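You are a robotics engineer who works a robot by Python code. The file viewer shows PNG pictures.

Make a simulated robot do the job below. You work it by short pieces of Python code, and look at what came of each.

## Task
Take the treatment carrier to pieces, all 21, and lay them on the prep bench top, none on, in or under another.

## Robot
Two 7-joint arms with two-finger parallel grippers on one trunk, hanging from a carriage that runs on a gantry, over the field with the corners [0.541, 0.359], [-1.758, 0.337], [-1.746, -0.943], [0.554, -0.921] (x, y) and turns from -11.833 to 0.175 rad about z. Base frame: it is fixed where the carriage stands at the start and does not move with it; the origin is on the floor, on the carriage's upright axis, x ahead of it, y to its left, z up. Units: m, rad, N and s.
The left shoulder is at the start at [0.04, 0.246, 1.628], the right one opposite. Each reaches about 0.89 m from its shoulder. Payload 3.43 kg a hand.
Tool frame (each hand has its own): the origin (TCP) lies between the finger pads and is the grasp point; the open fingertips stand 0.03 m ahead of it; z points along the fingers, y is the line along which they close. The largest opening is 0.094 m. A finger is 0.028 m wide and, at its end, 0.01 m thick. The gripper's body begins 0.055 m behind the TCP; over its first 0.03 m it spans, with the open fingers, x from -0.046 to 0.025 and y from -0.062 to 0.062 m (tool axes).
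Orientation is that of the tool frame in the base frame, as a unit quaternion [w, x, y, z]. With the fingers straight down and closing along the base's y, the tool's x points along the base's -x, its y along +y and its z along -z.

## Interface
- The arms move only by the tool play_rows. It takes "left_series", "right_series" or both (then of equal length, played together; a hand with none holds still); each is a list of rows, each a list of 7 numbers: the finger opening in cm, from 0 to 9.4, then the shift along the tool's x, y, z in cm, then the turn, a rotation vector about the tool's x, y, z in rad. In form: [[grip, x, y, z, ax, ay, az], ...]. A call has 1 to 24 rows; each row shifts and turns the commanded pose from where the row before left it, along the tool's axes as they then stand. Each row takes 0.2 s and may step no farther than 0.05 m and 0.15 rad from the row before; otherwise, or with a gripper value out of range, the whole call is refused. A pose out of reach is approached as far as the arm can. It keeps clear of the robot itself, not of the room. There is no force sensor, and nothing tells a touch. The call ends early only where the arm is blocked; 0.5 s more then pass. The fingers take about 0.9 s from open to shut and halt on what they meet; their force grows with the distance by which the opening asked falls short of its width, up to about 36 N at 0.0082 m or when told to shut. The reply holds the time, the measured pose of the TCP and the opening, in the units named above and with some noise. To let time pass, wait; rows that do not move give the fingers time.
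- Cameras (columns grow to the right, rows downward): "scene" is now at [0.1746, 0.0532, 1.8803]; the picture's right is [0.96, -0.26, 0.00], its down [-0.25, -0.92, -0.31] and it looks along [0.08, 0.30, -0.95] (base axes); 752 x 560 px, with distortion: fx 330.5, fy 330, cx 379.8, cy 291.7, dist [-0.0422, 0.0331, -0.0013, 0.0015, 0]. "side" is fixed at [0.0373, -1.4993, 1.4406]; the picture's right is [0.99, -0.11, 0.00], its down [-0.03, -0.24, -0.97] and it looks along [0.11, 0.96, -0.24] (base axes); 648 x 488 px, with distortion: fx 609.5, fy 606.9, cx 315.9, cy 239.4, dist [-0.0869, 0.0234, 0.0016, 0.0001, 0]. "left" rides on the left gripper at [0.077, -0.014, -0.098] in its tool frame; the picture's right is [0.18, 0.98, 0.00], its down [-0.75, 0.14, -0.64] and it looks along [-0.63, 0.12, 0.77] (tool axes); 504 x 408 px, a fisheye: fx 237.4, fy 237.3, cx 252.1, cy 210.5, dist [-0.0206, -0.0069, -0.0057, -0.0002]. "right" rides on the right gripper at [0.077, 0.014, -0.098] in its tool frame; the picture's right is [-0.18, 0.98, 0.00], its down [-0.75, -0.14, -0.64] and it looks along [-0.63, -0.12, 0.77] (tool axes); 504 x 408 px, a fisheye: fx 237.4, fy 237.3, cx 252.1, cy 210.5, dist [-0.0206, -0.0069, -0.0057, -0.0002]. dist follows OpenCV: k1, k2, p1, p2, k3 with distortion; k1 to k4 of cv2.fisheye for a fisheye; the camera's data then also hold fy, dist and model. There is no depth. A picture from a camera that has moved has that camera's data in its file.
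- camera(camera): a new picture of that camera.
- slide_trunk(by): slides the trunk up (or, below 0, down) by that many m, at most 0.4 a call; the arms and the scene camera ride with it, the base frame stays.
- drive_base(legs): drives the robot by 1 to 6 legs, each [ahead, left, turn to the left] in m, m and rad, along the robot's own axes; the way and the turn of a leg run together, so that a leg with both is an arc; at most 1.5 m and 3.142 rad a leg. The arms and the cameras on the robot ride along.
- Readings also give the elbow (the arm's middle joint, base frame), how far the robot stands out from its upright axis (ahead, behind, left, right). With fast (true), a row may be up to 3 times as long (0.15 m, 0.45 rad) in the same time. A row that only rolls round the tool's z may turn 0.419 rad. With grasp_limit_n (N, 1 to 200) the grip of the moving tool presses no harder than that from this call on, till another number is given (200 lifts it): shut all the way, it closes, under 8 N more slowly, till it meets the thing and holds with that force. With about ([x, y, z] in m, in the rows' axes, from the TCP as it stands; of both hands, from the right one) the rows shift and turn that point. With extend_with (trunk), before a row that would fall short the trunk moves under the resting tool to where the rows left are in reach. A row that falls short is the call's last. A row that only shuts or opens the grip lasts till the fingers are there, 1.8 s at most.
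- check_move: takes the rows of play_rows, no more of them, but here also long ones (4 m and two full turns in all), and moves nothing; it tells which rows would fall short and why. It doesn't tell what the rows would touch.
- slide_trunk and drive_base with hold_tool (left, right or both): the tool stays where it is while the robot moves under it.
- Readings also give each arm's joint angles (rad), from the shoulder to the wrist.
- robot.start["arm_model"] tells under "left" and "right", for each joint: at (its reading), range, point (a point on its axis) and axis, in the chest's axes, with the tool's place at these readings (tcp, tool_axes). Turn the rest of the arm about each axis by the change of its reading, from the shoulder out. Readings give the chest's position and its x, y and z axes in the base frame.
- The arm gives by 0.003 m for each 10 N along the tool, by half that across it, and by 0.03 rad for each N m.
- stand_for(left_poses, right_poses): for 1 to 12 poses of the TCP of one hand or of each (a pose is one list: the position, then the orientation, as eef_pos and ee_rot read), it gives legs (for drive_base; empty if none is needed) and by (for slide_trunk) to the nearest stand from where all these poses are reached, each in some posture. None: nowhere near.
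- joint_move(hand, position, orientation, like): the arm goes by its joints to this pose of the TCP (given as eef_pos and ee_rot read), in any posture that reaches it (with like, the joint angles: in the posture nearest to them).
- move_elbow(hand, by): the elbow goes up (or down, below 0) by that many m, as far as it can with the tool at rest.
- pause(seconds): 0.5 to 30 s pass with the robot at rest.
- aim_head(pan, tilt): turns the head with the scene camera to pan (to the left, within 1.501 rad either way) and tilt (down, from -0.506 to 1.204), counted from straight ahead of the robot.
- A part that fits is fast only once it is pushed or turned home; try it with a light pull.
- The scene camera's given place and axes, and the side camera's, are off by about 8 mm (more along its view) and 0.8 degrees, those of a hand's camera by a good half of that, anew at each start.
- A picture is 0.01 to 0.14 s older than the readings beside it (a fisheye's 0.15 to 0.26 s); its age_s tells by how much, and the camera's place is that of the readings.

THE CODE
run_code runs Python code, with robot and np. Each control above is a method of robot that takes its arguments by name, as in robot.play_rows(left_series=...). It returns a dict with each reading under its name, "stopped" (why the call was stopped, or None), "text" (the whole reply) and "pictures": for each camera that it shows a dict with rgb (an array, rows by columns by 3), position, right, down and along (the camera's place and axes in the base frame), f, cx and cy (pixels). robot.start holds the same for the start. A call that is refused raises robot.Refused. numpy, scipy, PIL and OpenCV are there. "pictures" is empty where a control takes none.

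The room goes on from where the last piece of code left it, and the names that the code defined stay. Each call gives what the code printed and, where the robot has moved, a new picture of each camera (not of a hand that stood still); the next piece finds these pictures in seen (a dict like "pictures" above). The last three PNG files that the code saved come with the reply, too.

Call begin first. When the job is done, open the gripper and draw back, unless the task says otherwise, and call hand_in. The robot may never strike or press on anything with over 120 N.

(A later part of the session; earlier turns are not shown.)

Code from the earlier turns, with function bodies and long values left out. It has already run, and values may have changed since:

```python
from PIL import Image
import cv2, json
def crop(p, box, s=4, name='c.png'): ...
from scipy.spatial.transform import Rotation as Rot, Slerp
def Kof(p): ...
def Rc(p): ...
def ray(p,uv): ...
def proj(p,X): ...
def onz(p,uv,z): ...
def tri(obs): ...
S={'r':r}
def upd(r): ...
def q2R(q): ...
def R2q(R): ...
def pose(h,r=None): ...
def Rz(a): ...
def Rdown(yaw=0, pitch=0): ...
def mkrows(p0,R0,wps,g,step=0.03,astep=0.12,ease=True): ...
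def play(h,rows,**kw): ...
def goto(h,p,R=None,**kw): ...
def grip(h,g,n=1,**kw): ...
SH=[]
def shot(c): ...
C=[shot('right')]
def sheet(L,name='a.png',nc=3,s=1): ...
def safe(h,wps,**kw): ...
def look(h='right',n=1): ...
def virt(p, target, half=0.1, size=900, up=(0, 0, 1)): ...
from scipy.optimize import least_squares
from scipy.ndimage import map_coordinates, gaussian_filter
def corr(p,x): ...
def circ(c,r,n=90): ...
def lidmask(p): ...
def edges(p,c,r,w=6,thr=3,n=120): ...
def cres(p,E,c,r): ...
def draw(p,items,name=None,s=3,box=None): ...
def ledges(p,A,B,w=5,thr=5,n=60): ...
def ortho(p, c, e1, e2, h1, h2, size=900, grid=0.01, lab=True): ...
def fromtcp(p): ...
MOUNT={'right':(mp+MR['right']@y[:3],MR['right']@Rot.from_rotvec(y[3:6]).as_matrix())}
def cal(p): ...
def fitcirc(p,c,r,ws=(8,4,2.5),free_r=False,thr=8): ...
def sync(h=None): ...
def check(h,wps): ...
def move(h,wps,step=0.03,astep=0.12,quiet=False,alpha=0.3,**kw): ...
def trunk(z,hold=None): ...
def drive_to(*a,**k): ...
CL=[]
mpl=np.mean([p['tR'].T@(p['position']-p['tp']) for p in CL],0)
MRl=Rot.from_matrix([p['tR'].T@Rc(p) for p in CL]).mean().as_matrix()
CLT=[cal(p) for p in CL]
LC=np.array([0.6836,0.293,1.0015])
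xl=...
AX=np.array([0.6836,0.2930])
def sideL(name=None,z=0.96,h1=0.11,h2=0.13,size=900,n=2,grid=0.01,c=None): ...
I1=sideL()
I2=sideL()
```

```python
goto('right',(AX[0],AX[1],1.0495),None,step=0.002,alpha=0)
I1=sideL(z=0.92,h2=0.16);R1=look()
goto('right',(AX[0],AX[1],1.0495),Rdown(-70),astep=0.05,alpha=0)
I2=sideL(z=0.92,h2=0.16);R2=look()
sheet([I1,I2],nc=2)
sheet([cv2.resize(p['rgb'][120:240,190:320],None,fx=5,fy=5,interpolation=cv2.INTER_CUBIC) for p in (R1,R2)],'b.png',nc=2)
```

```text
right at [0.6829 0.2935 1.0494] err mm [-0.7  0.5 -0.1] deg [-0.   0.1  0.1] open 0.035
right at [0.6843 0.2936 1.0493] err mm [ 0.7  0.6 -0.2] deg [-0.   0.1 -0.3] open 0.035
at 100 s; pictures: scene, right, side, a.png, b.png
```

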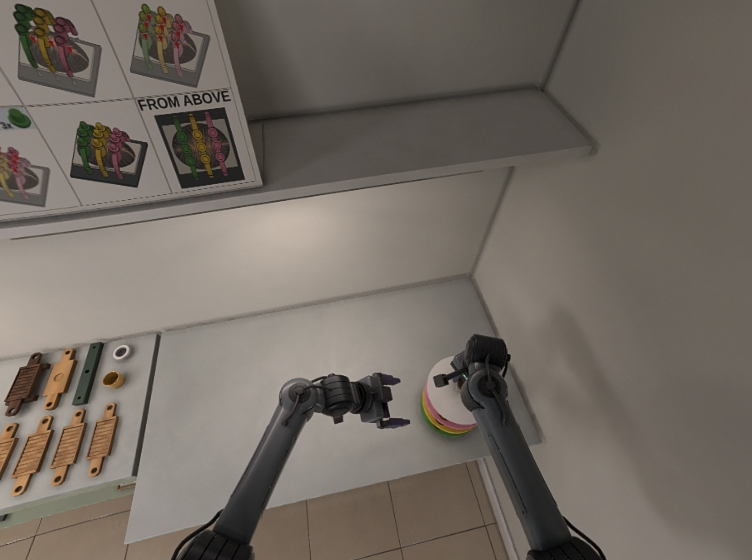

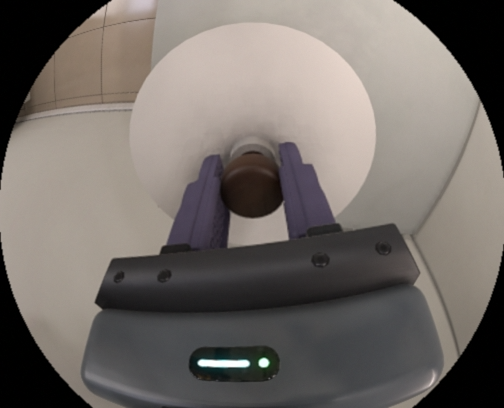

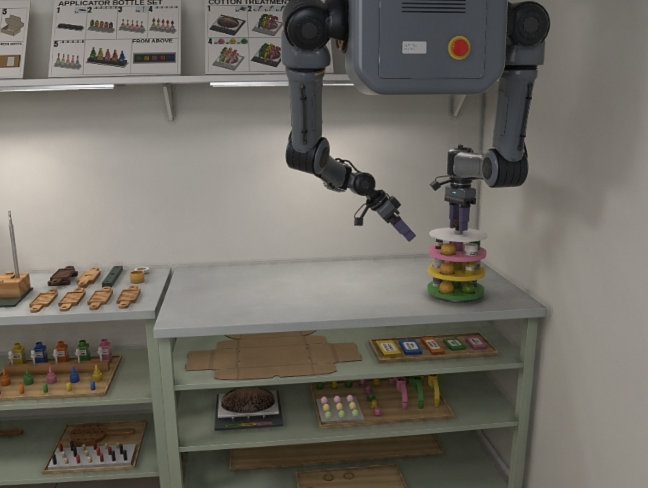

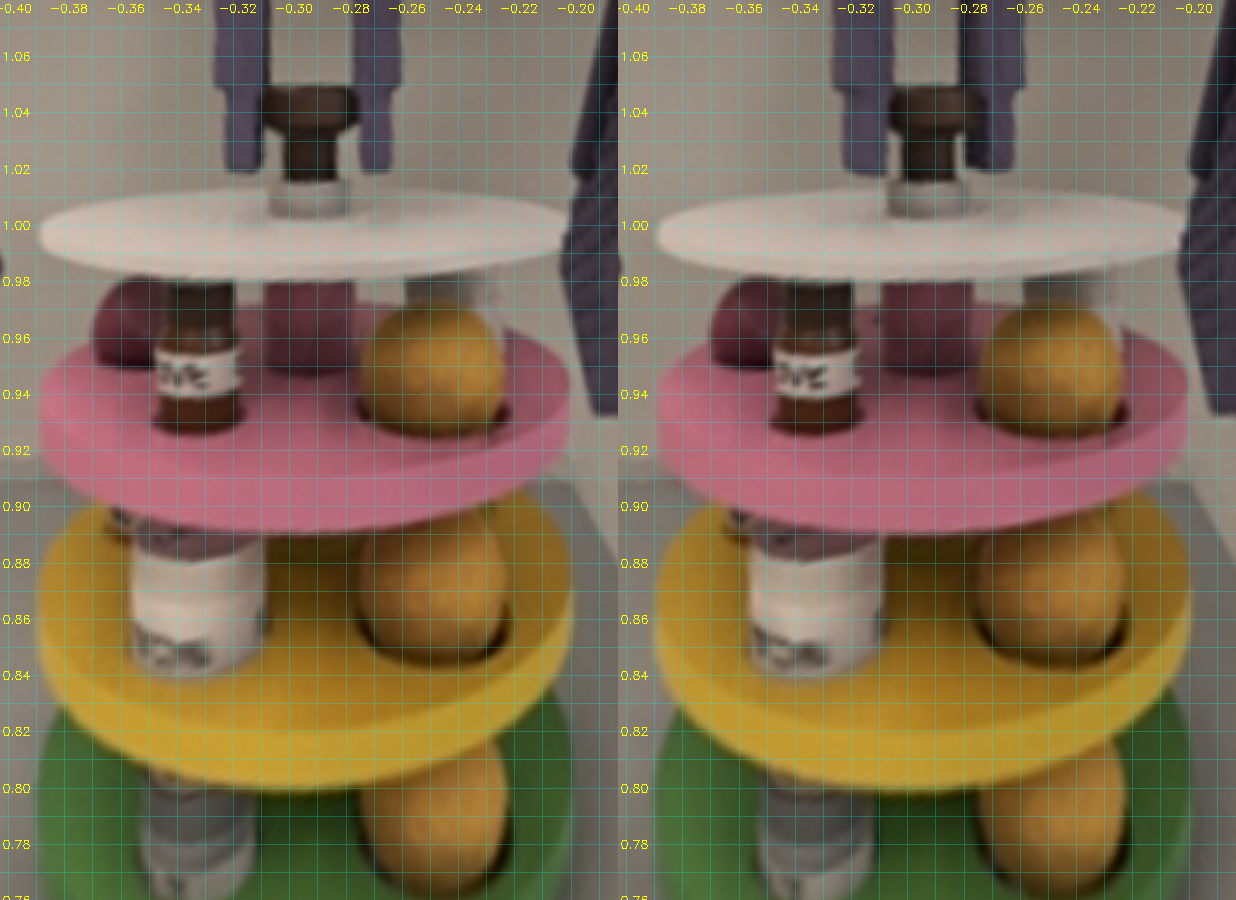

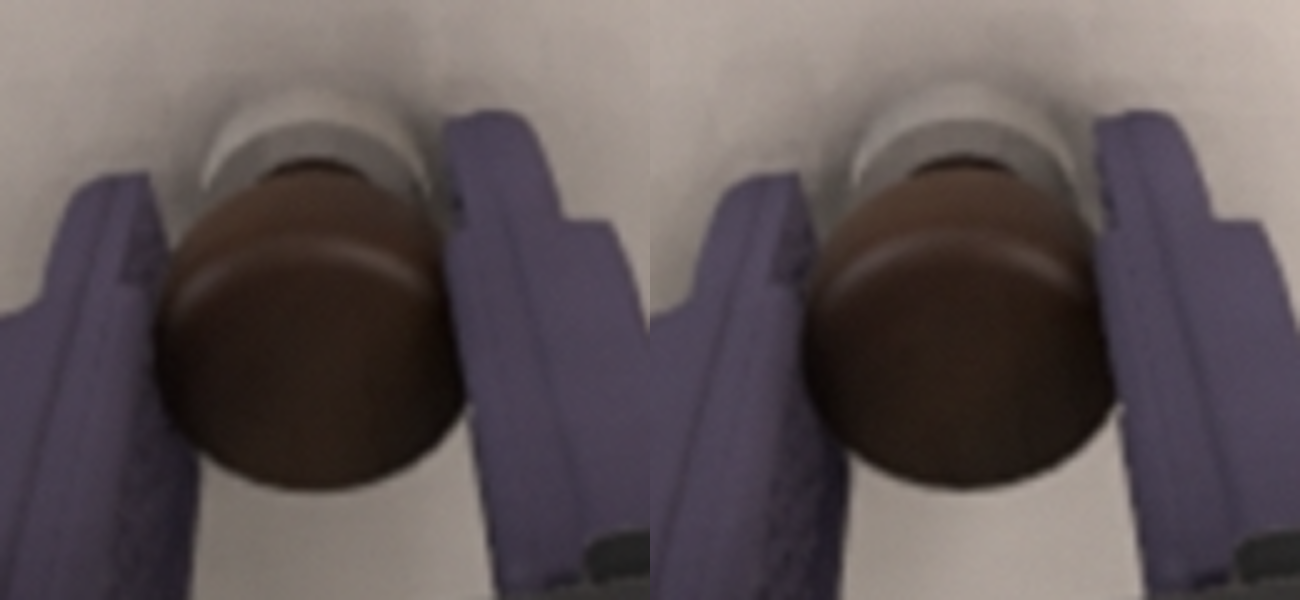

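```python
print(S['r']['text'])
for p in SH[-8:]: print(p['name'],p['tp'])
def grain(p,z=1.049):
    q=cal(p);R=p['tR']
    im=ortho(q,(AX[0],AX[1],z),-R[:,1],-R[:,0],0.02,0.02,500,0).astype(float).mean(2)
    im=gaussian_filter(im,5)-gaussian_filter(im,30)
    return np.repeat(np.clip(128+im*40,0,255).astype(np.uint8)[...,None],3,2)
R3=look(n=10)
sheet([grain(R1),grain(R2),grain(R3)],nc=3)
```

```text
time: 100.1
left_eef_pos: [0.5009, 0.2897, 1.0302]
left_ee_rot: [0.356, 0.0, 0.934, -0.001]
left_opening: 0.0941
left_joint angles: [0.401, 0.009, -0.545, 0.983, -1.007, -0.538, -0.127]
left_elbow: [0.1872, 0.0426, 1.2899]
right_eef_pos: [0.6843, 0.2936, 1.0493]
right_ee_rot: [-0.001, -0.173, 0.985, -0.001]
right_opening: 0.0349
right_joint angles: [0.07, 0.012, -0.059, 1.538, 0.466, -1.613, 0.815]
right_elbow: [0.6711, -0.0646, 1.2591]
trunk travel left (down, up): [-0.746, 0.035]
robot x, y, heading: [0.4181, -0.1554, 1.57]
stands out: [0.508, 0.094, 0.314, 0.314]
chest position: [0.4192, -0.1568, 1.5929]
chest axes: [[0.0025, 1.0, 0.0], [-1.0, 0.0025, 0.0], [0.0, 0.0, 1.0]]
head pan, tilt: [-0.202, 1.002]
left [0.5007 0.2894 1.0292]
left [0.5007 0.2894 1.0292]
left [0.5008 0.2898 1.0293]
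left [0.5004 0.2899 1.0303]
left [0.5005 0.2898 1.0301]
right [0.6829 0.2936 1.0494]
left [0.5009 0.2897 1.0302]
right [0.6843 0.2936 1.0493]
at 101 s; pictures: scene, side, a.png
```

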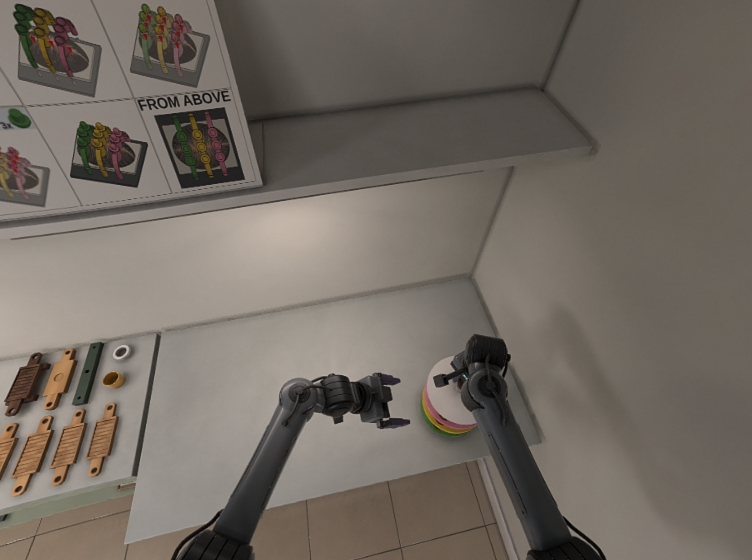

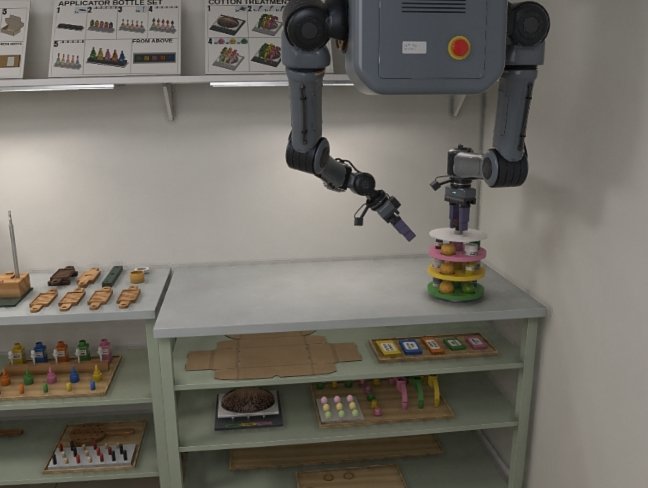

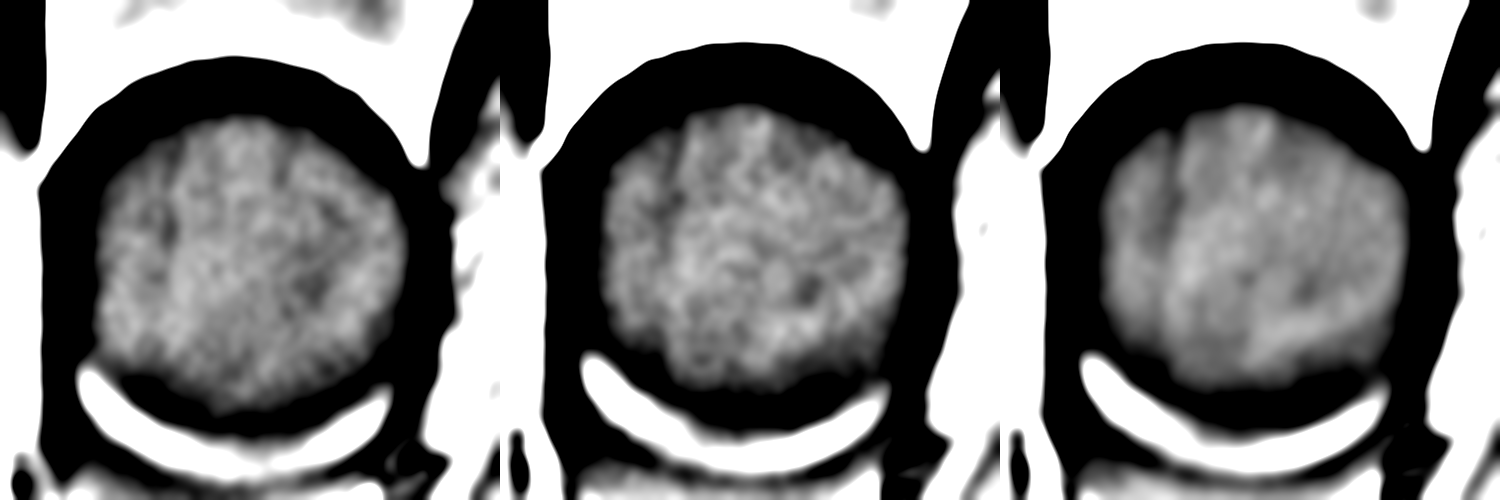

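```python
L=[];G=[grain(R3)]
for yaw in (-40,-10):
    goto('right',(AX[0],AX[1],1.0500),Rdown(yaw),astep=0.06,alpha=0)
    L.append(sideL(z=0.98,h1=0.1,h2=0.1,size=700));G.append(grain(look(n=8)))
sheet(L,nc=2);sheet(G,'b.png',nc=3)
```

```text
right at [0.6833 0.2944 1.0505] err mm [-0.3  1.4  0.5] deg [ 0.1  0.2 -0.7] open 0.0349
right at [0.6833 0.2944 1.0503] err mm [-0.3  1.4  0.3] deg [ 0.2  0.1 -0.4] open 0.0348
at 107 s; pictures: scene, right, side, a.png, b.png
```

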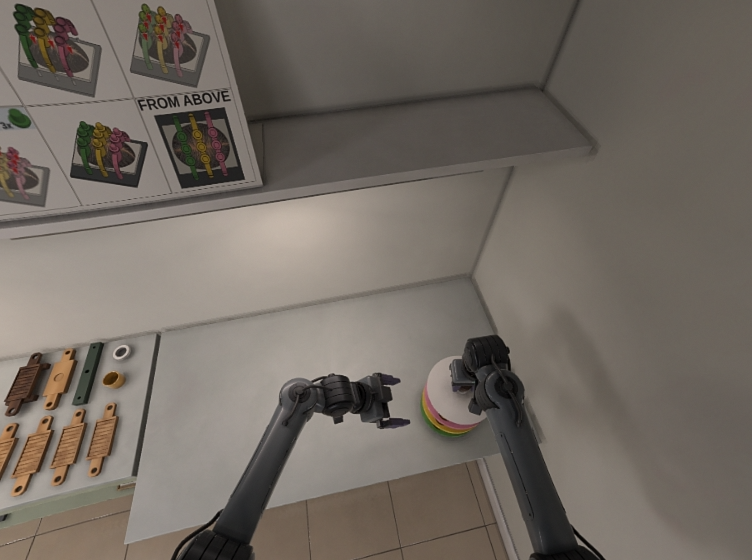

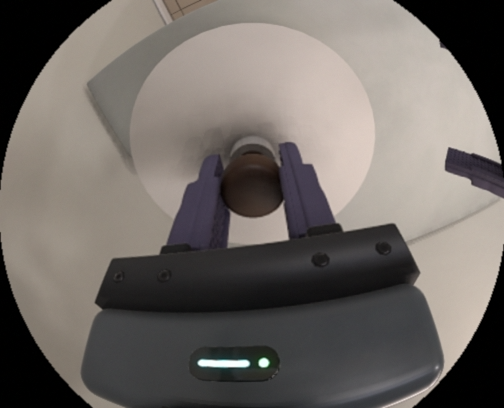

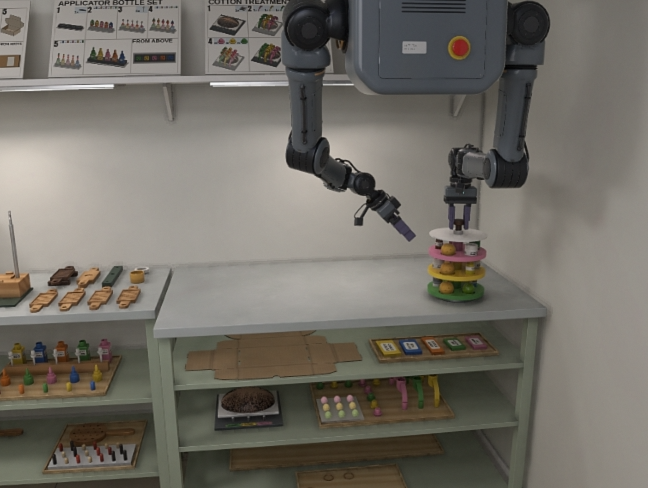

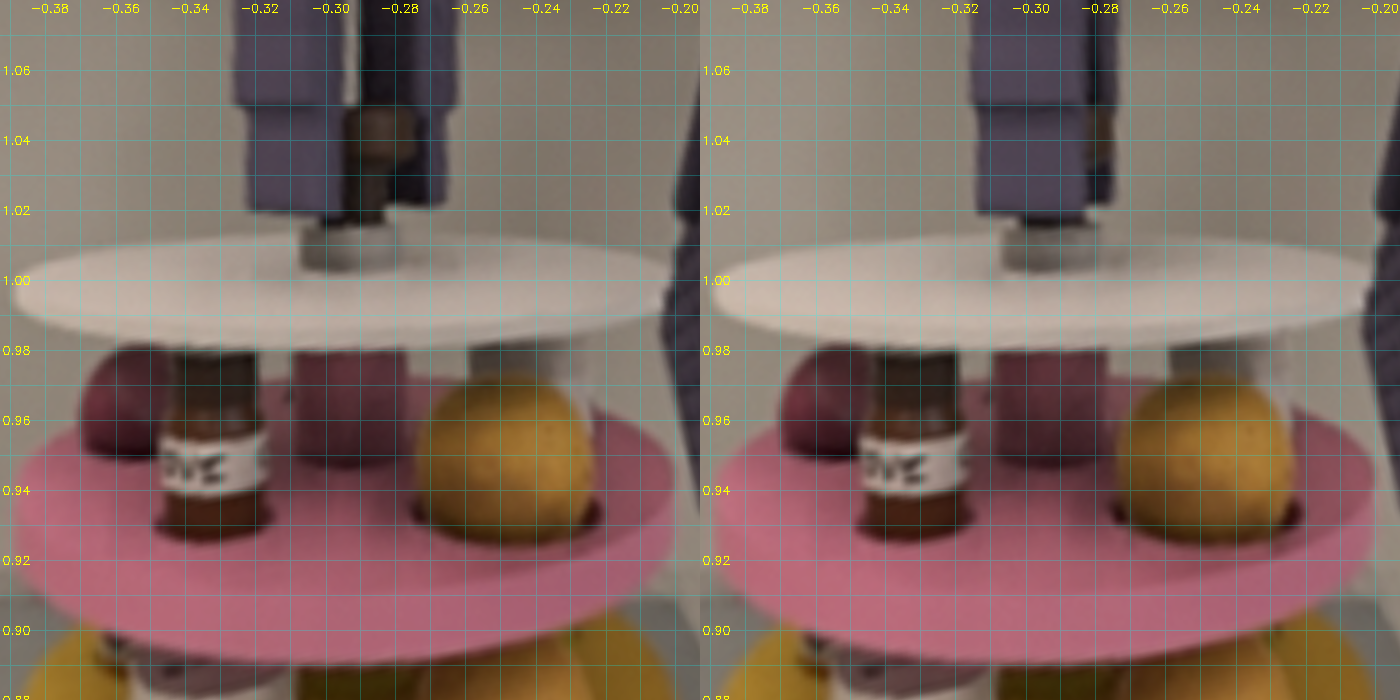

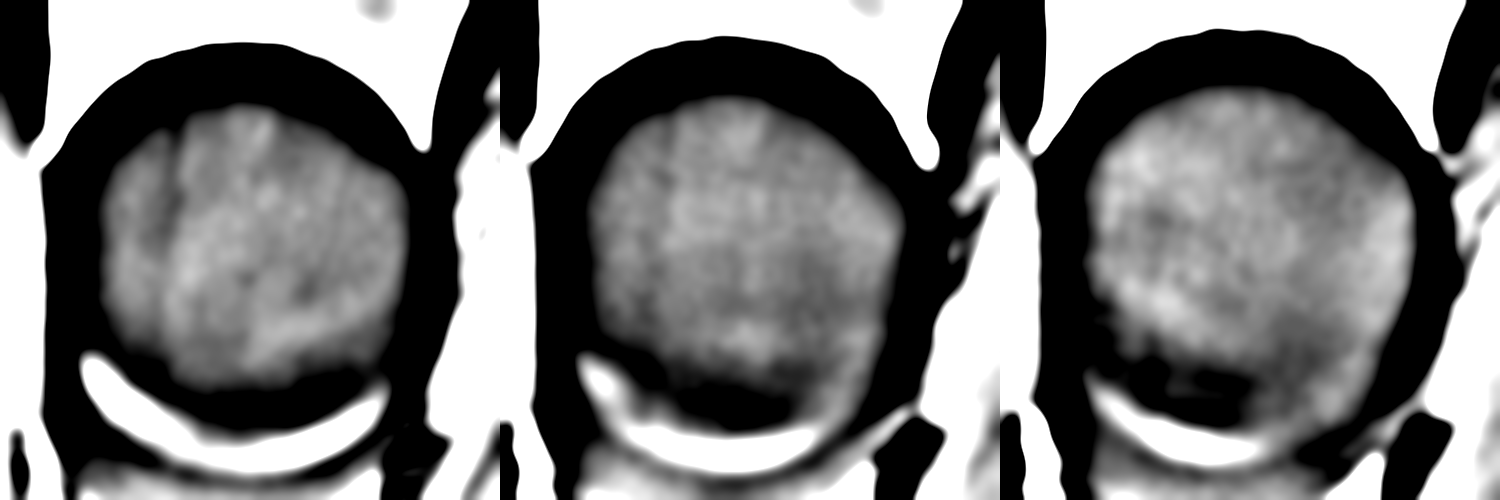

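```python
goto('right',(AX[0],AX[1],1.0500),Rdown(0),astep=0.06,alpha=0)
I1=sideL(z=0.98,h1=0.1,h2=0.1,size=700)
goto('right',(AX[0],AX[1],1.054),None,step=0.002,alpha=0)
I2=sideL(z=0.98,h1=0.1,h2=0.1,size=700)
sheet([I1,I2],nc=2)
```

```text
right at [0.6833 0.2939 1.0503] err mm [-0.3  0.9  0.3] deg [ 0.2  0.2 -0.2] open 0.0348
right at [0.6837 0.2921 1.0511] err mm [ 0.1 -0.9 -2.9] deg [0.2 0.2 0. ] open 0.035
at 111 s; pictures: scene, right, side, a.png
```

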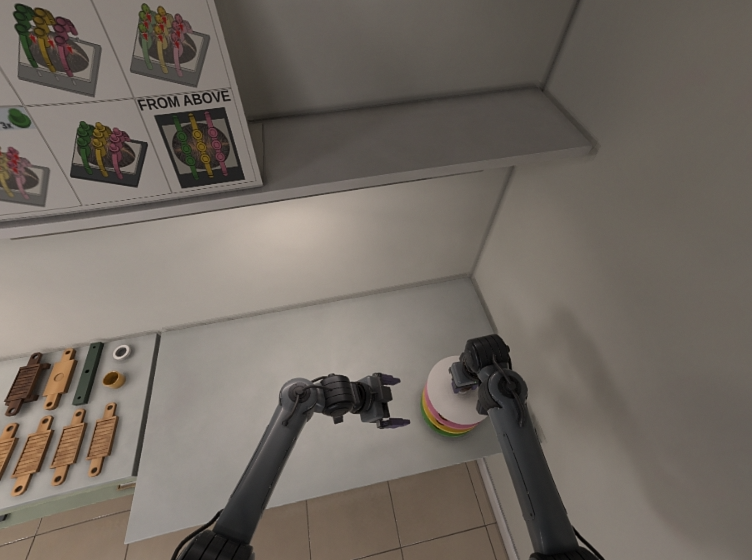

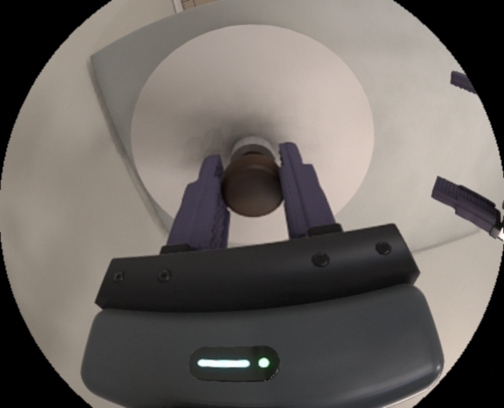

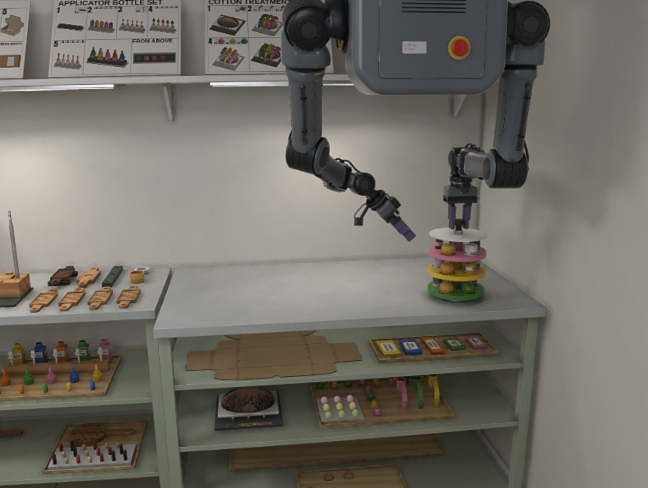

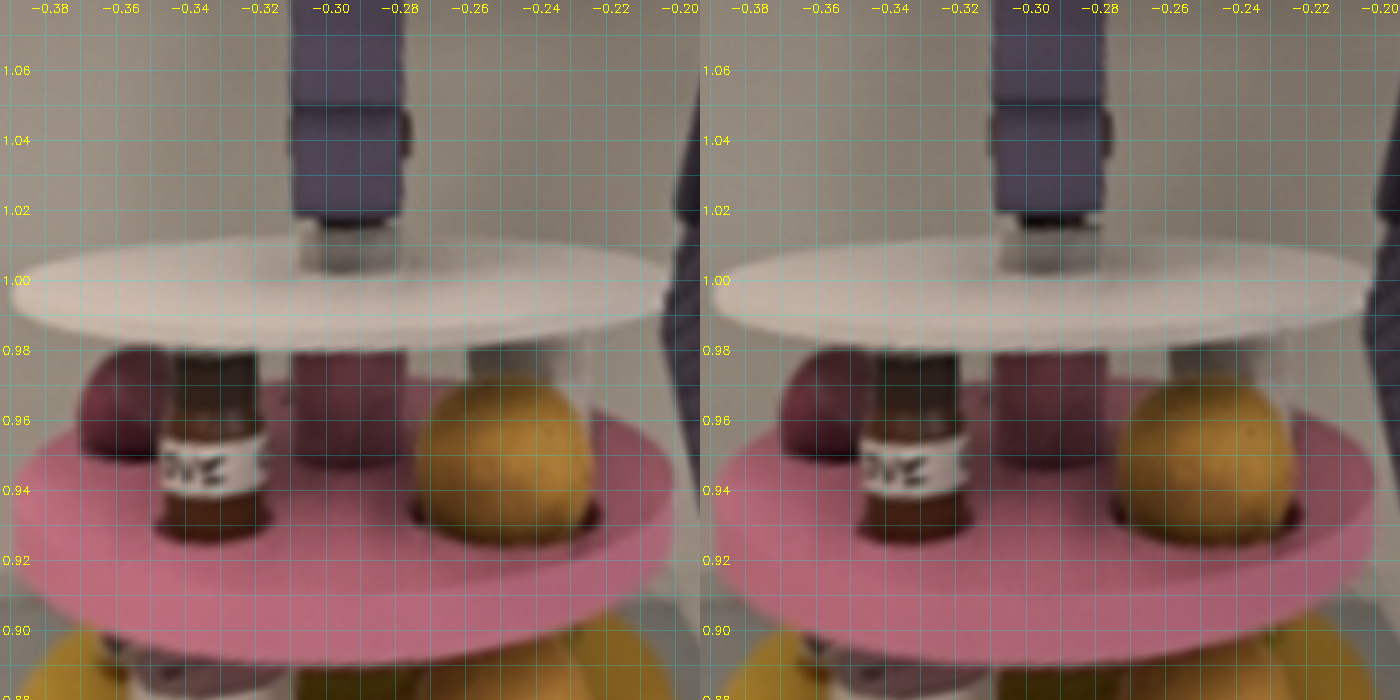

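```python
goto('right',(AX[0],AX[1],1.0515),None,step=0.002,alpha=0)
goto('right',(AX[0],AX[1],1.052),Rdown(90),astep=0.08,alpha=0)
pL=look('left',8)
L0=[p for p in SH if p['name']=='left'][5]
print(L0['tp'],pL['tp'])
def z8(p,box=(205,205,265,265),s=12): return cv2.resize(p['rgb'][box[1]:box[3],box[0]:box[2]],None,fx=s,fy=s,interpolation=cv2.INTER_CUBIC)[::-1,::-1]
sheet([z8(L0),z8(pL)],nc=2)
for p in (L0,pL): print(p['rgb'][214:256,231:236].mean((1,2)).round())
```

```text
right at [0.6837 0.2921 1.0516] err mm [ 0.1 -0.9  0.1] deg [0.2 0.2 0. ] open 0.035
right at [0.6833 0.2929 1.0519] err mm [-0.3 -0.1 -0.1] deg [ 0.2  0.2 -0.1] open 0.035
[0.5007 0.2894 1.0292] [0.5005 0.2892 1.029 ]
[118. 124. 128. 128. 128. 131. 128.  84.  45.  33.  35.  37.  39.  40.  41.  41.  39.  38.  36.  35.  33.  29.  28.  35.  43.  46.  46.  46.  45.
  46.  47.  47.  48.  50.  58.  93. 124. 129. 127. 125. 125. 125.]
[117. 124. 129. 128. 129. 132. 129.  88.  48.  32.  31.  35.  37.  39.  40.  41.  39.  38.  36.  35.  32.  26.  25.  31.  40.  46.  47.  47.  48.
  50.  52.  53.  56.  60.  66.  97. 128. 135. 134. 133. 133. 133.]
at 116 s; pictures: scene, right, side, a.png
```

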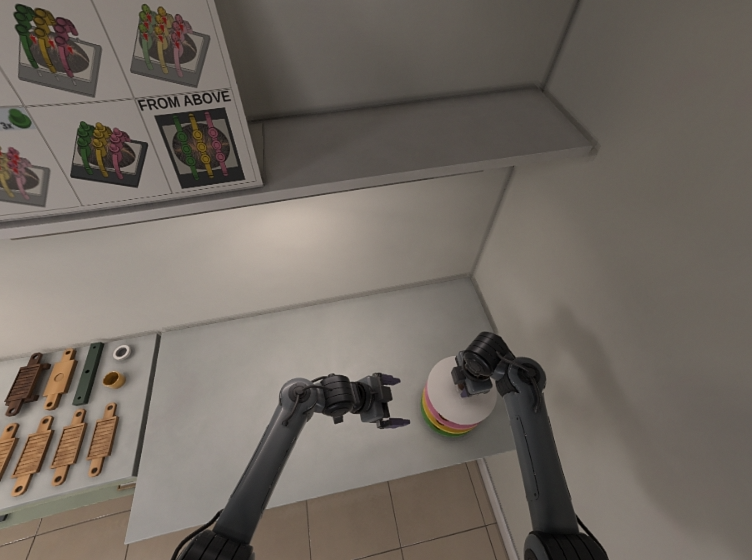

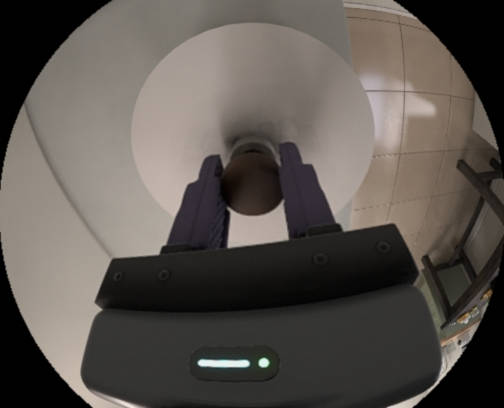

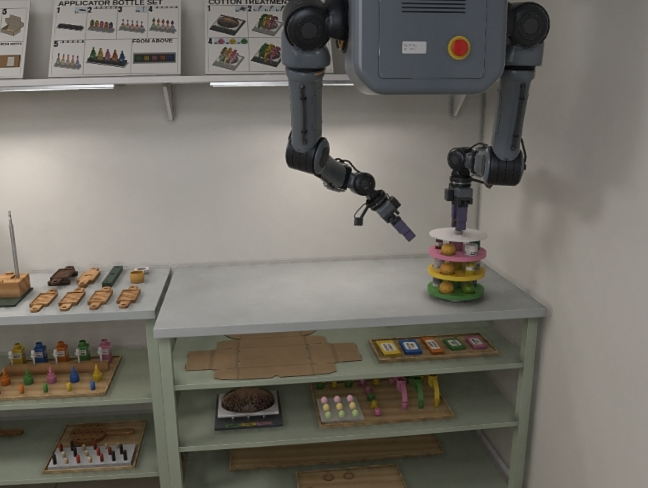

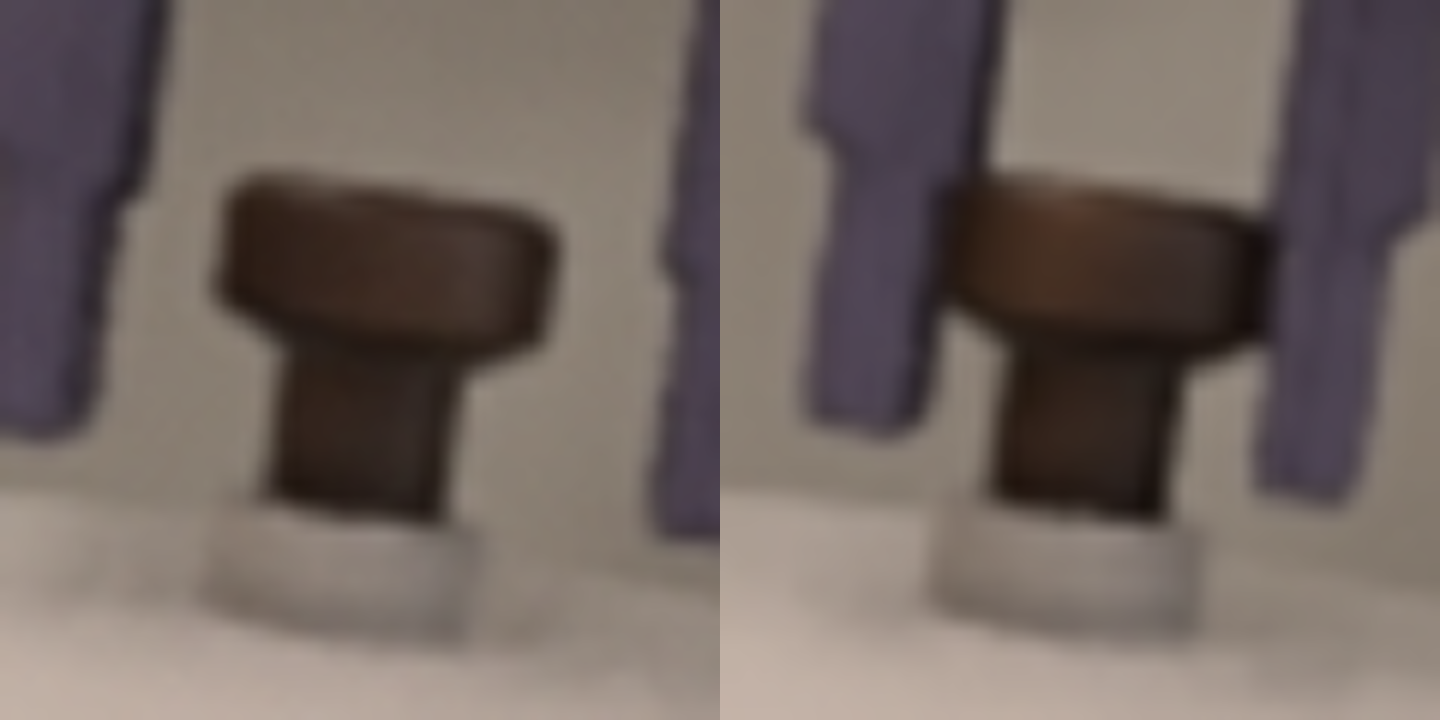

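```python
grip('right',6.0)
goto('right',(AX[0],AX[1],1.049),Rdown(-90),astep=0.14)
pL2=look('left',10)
def en(p,box=(215,215,255,255),s=16,g=3.0): return np.clip(z8(p,box,s).astype(float)*g,0,255).astype(np.uint8)
sheet([en(L0),en(pL2)],nc=2)
goto('right',(AX[0],AX[1],1.10),Rdown(-90))
goto('right',(0.6859,0.2888,1.1095),Rdown(-80))
pR=look('right',10)
def top(p):
    im=ortho(cal(p),(AX[0],AX[1],1.049),(1,0,0),(0,1,0),0.022,0.022,600,0).astype(float)
    m=im[200:400,200:400].mean((0,1));return np.clip(128+(im-m)*8,0,255).astype(np.uint8)
sheet([top(C[3]),top(pR)],'b.png',nc=2)
```

```text
right grip 6.0 -> 0.0597
right at [0.6832 0.2926 1.0496] err mm [-0.4 -0.4  0.6] deg [-0.   0.2 -0.1] open 0.0597
right at [0.6836 0.2938 1.0986] err mm [ 0.   0.8 -1.4] deg [ 0.1  0.1 -0. ] open 0.0597
right at [0.6873 0.2895 1.109 ] err mm [ 1.4  0.7 -0.5] deg [0.1 0.1 0.2] open 0.0597
at 125 s; pictures: scene, right, side, a.png, b.png
```

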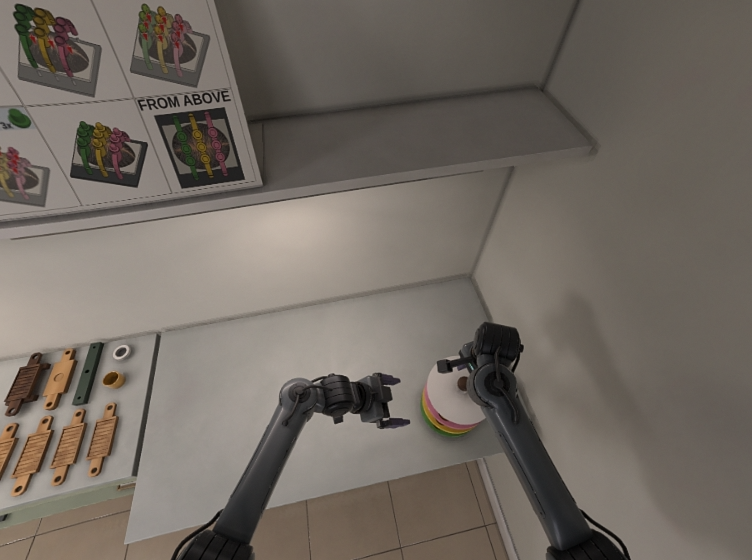

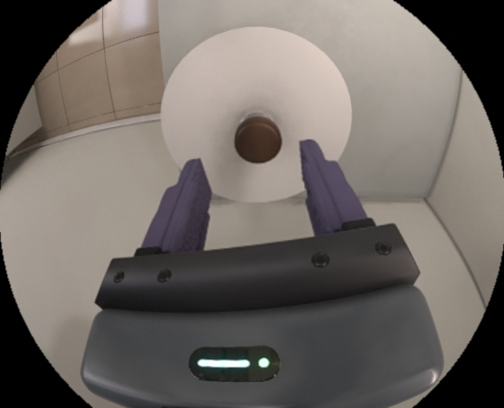

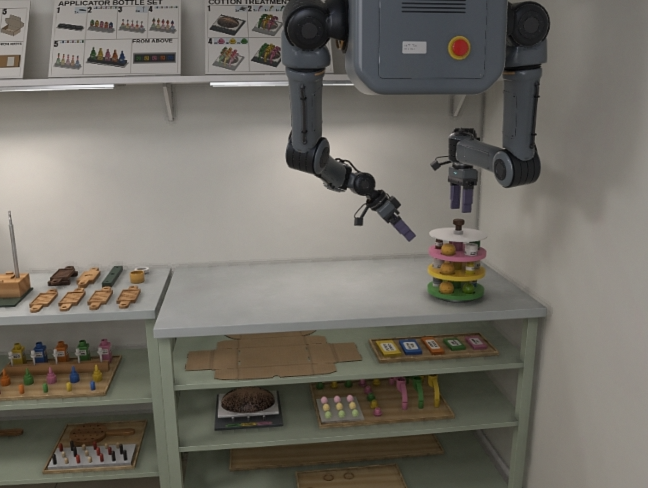

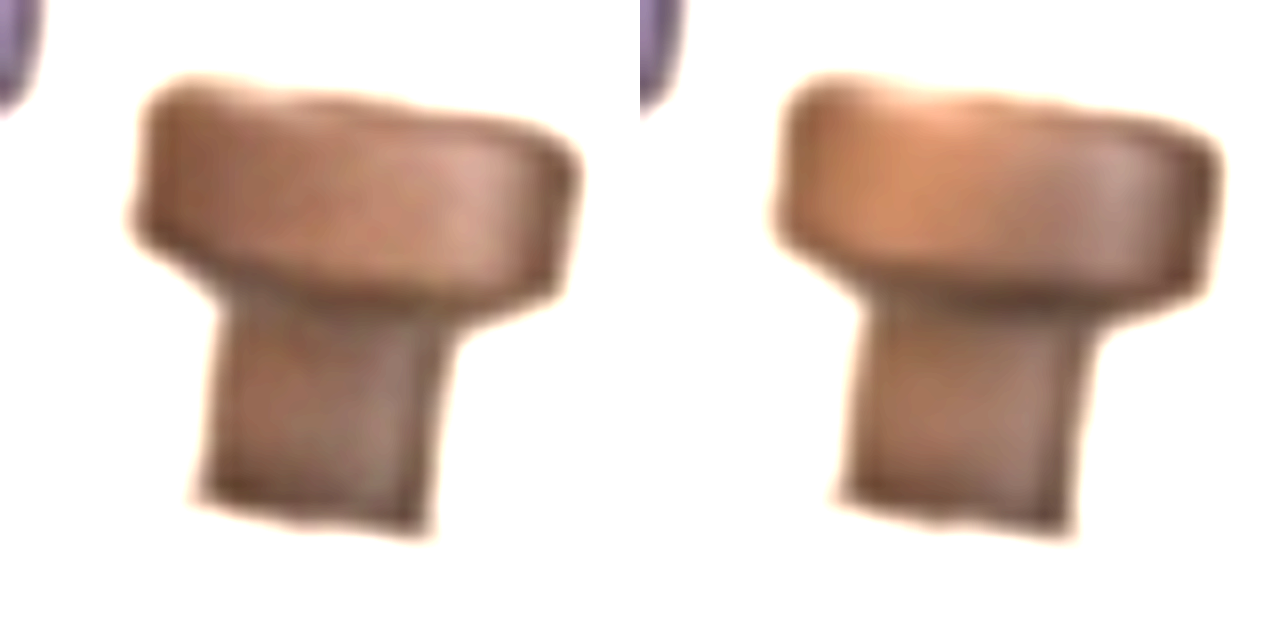

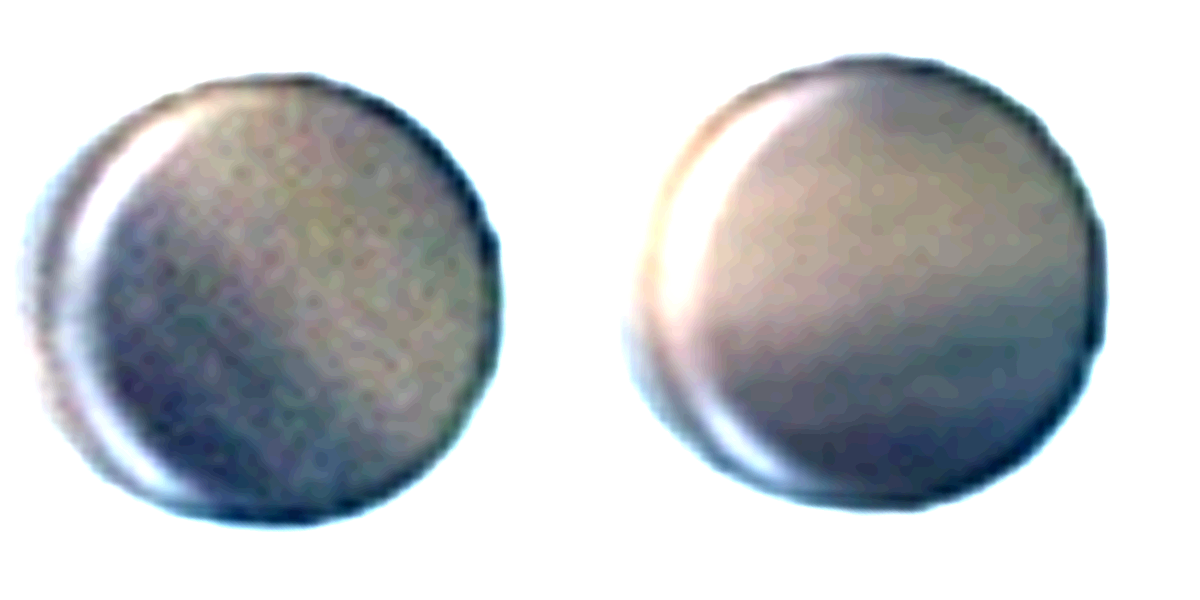

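```python
def top(p,s=350):
    im=ortho(cal(p),(AX[0],AX[1],1.049),(1,0,0),(0,1,0),0.02,0.02,s,0).astype(float)
    im=gaussian_filter(im,(5,5,0));c=(im[...,0]-im[...,2])/(im.sum(2)+1)
    m=np.median(c[s//3:2*s//3,s//3:2*s//3]);o=np.clip(128+(c-m)*2500,0,255).astype(np.uint8);o=np.repeat(o[...,None],3,2)
    yaw=np.degrees(np.arctan2(p['tR'][0,0],-p['tR'][1,0]));cv2.putText(o,'%.0f'%yaw,(5,25),0,0.8,(255,0,0),2);return o
RS=[p for p in SH if p['name']=='right']
print(len(RS))
sheet([top(p) for p in [C[3]]+RS[-7:]],nc=4)
```

```text
17
at 125 s; pictures: a.png
```

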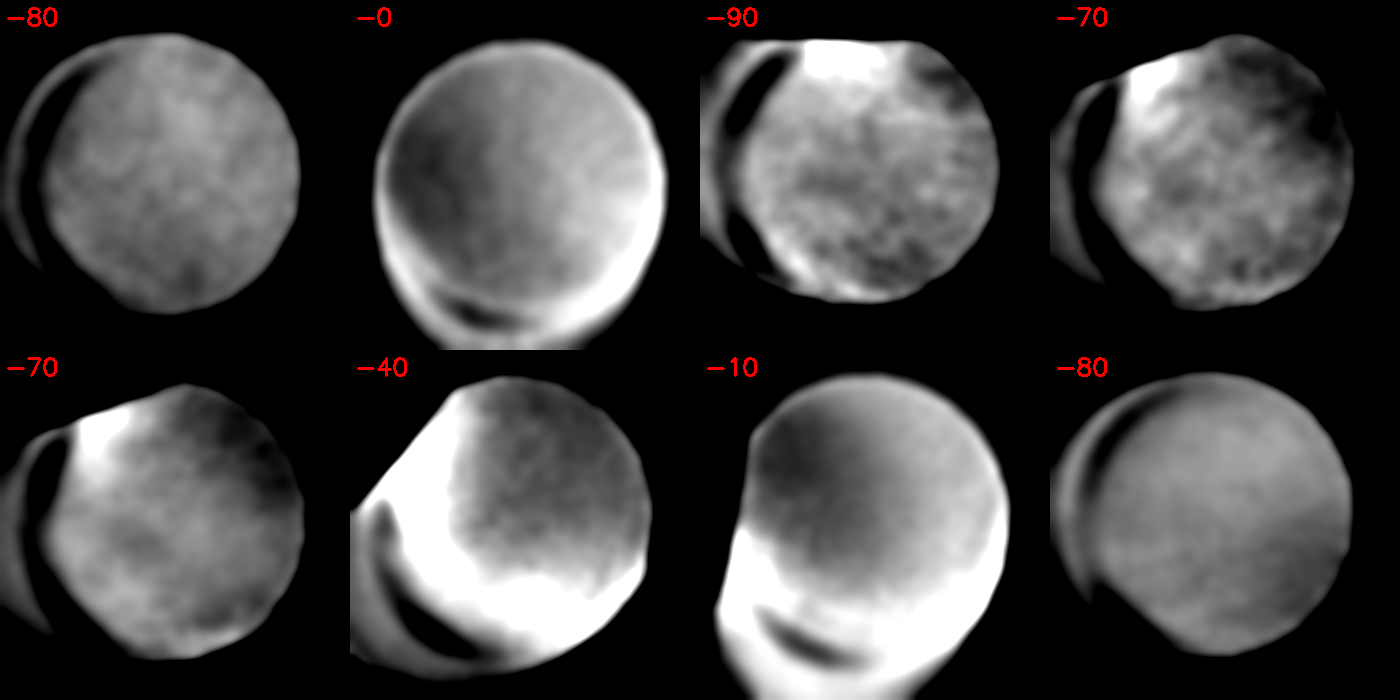

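```python
def top(p,s=350):
    im=ortho(cal(p),(AX[0],AX[1],1.049),(1,0,0),(0,1,0),0.02,0.02,s,0).astype(float)
    im=gaussian_filter(im,(5,5,0));lin=(im/255)**2.2;c=lin[...,0]-1.25*lin[...,2]
    m=np.median(c[s//3:2*s//3,s//3:2*s//3]);o=np.clip(128*c/m+(c/m-1)*100,0,255).astype(np.uint8);o=np.repeat(o[...,None],3,2)
    yaw=np.degrees(np.arctan2(p['tR'][0,0],-p['tR'][1,0]));cv2.putText(o,'%.0f'%yaw,(5,25),0,0.8,(255,0,0),2);return o
sheet([top(p) for p in [C[3]]+RS[-7:]],nc=4)
```

```text
at 125 s; pictures: a.png
```

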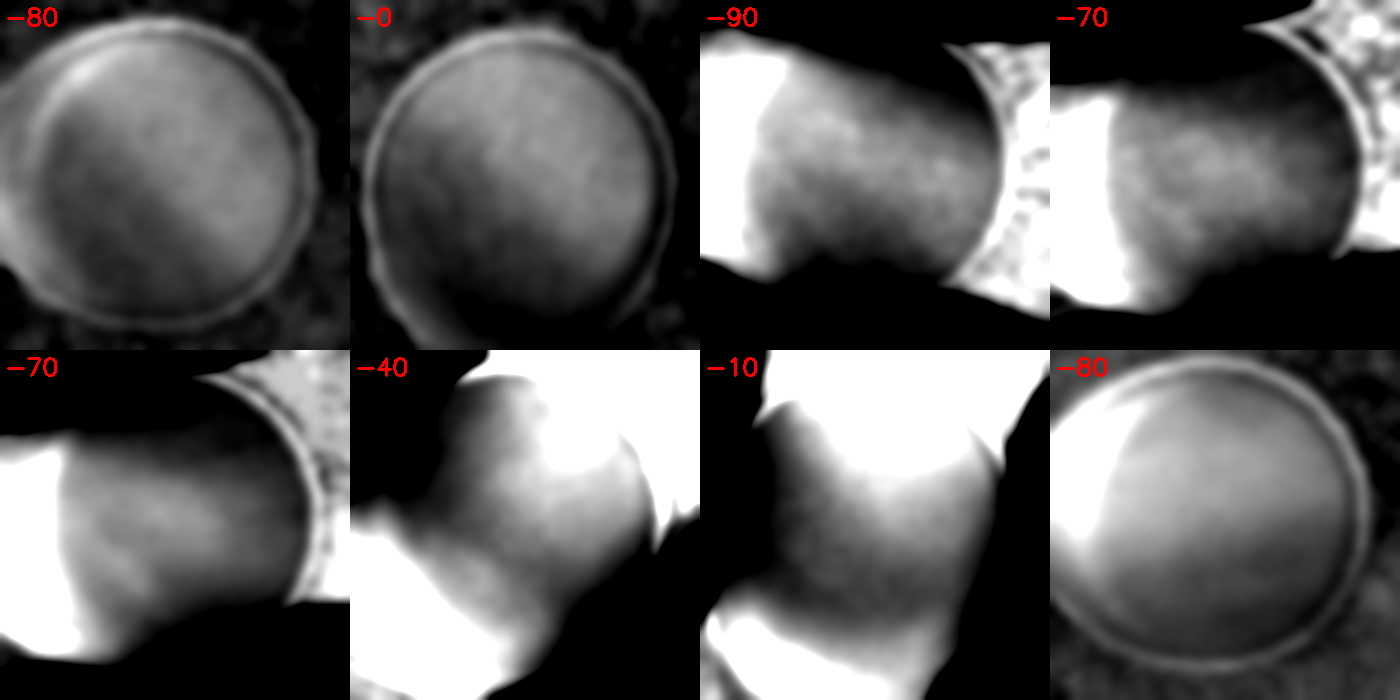

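```python
goto('right',(AX[0],AX[1],1.10),Rdown(-90))
goto('right',(AX[0],AX[1],1.047),Rdown(-90),step=0.012)
grip('right',0,grasp_limit_n=7)
I1=sideL(z=0.98,h1=0.1,h2=0.1,size=700)
goto('right',(AX[0],AX[1],1.051),None,step=0.002,alpha=0)
I2=sideL(z=0.98,h1=0.1,h2=0.1,size=700)
sheet([I1,I2],nc=2)
```

```text
right at [0.6837 0.2943 1.1021] err mm [0.1 1.3 2.1] deg [ 0.1  0.2 -0.2] open 0.0597
right at [0.6824 0.2911 1.0466] err mm [-1.2 -1.9 -0.4] deg [ 0.1  0.2 -0.1] open 0.0597
right grip 0 -> 0.0347
right at [0.6827 0.2922 1.0489] err mm [-0.9 -0.8 -2.1] deg [ 0.1 -0.3  0. ] open 0.0353
at 132 s; pictures: scene, right, side, a.png
```

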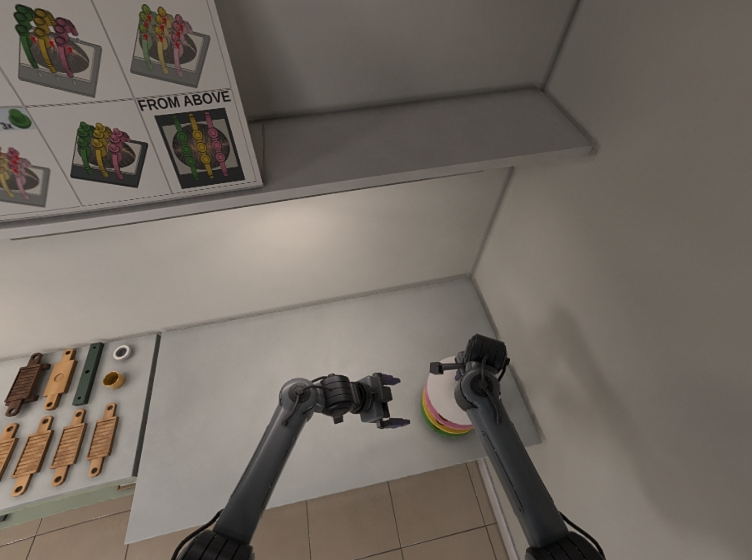

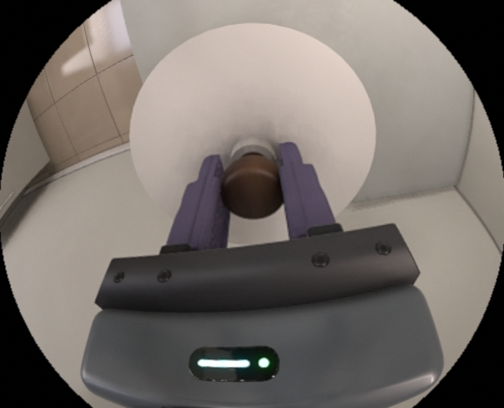

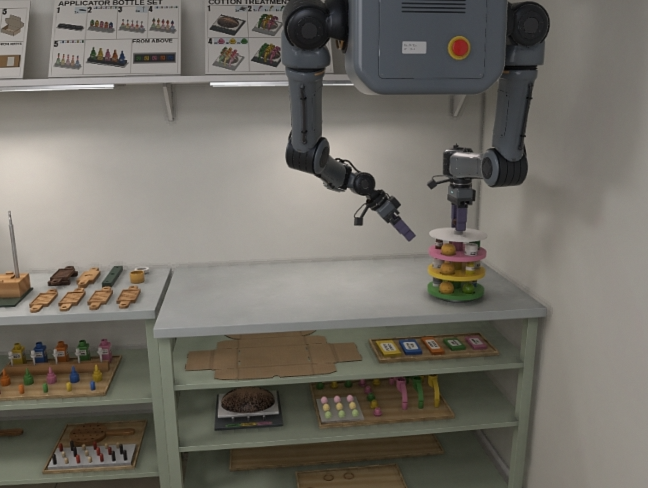

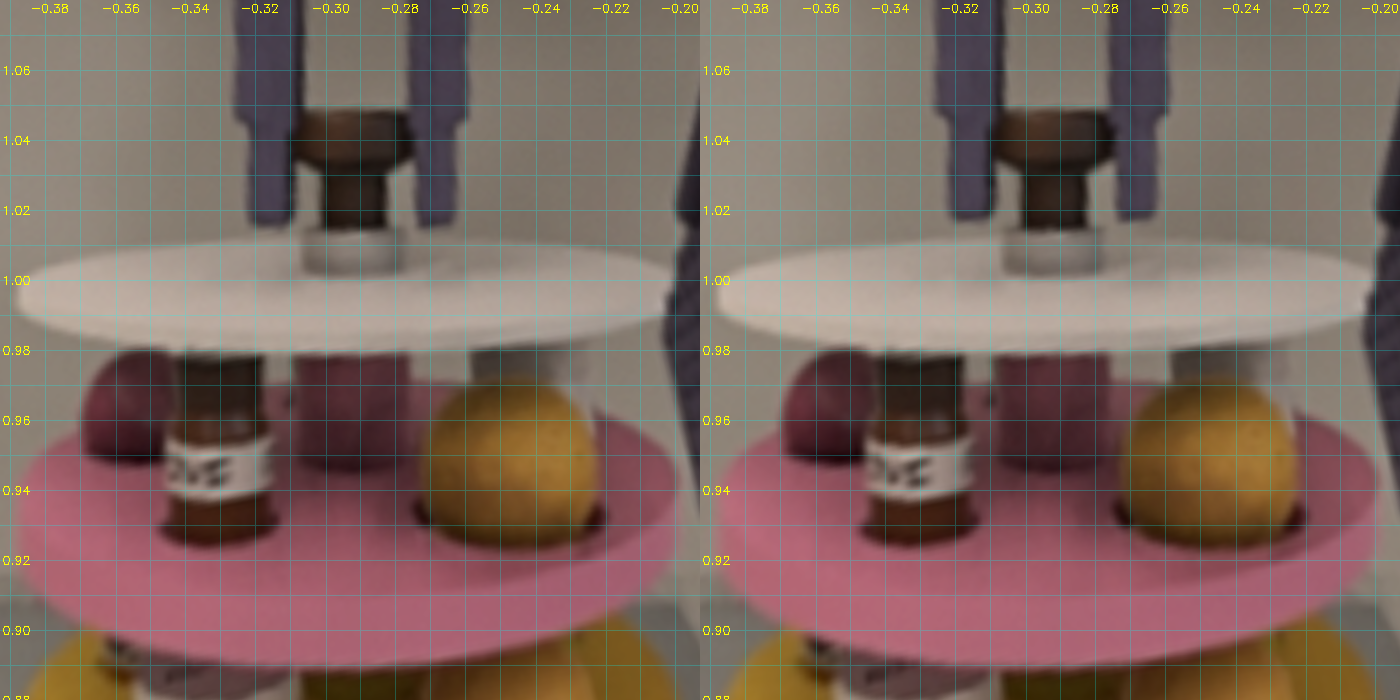

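```python
goto('right',(AX[0],AX[1],1.049),None,step=0.002,alpha=0)
grip('right',0,grasp_limit_n=14)
I1=sideL(z=0.98,h1=0.1,h2=0.1,size=700);R1=look(n=6)
goto('right',(AX[0],AX[1],1.049),Rdown(-60),astep=0.05,alpha=0)
I2=sideL(z=0.98,h1=0.1,h2=0.1,size=700);R2=look(n=6)
sheet([I1,I2],nc=2);sheet([top(R1),top(R2)],'b.png',nc=2)
```

```text
right at [0.6828 0.2926 1.0492] err mm [-0.8 -0.4  0.2] deg [ 0.1 -0.3  0. ] open 0.0351
right grip 0 -> 0.0344
right at [0.6829 0.2925 1.0494] err mm [-0.7 -0.5  0.4] deg [0.  0.  0.1] open 0.0344
at 138 s; pictures: scene, right, side, a.png, b.png
```

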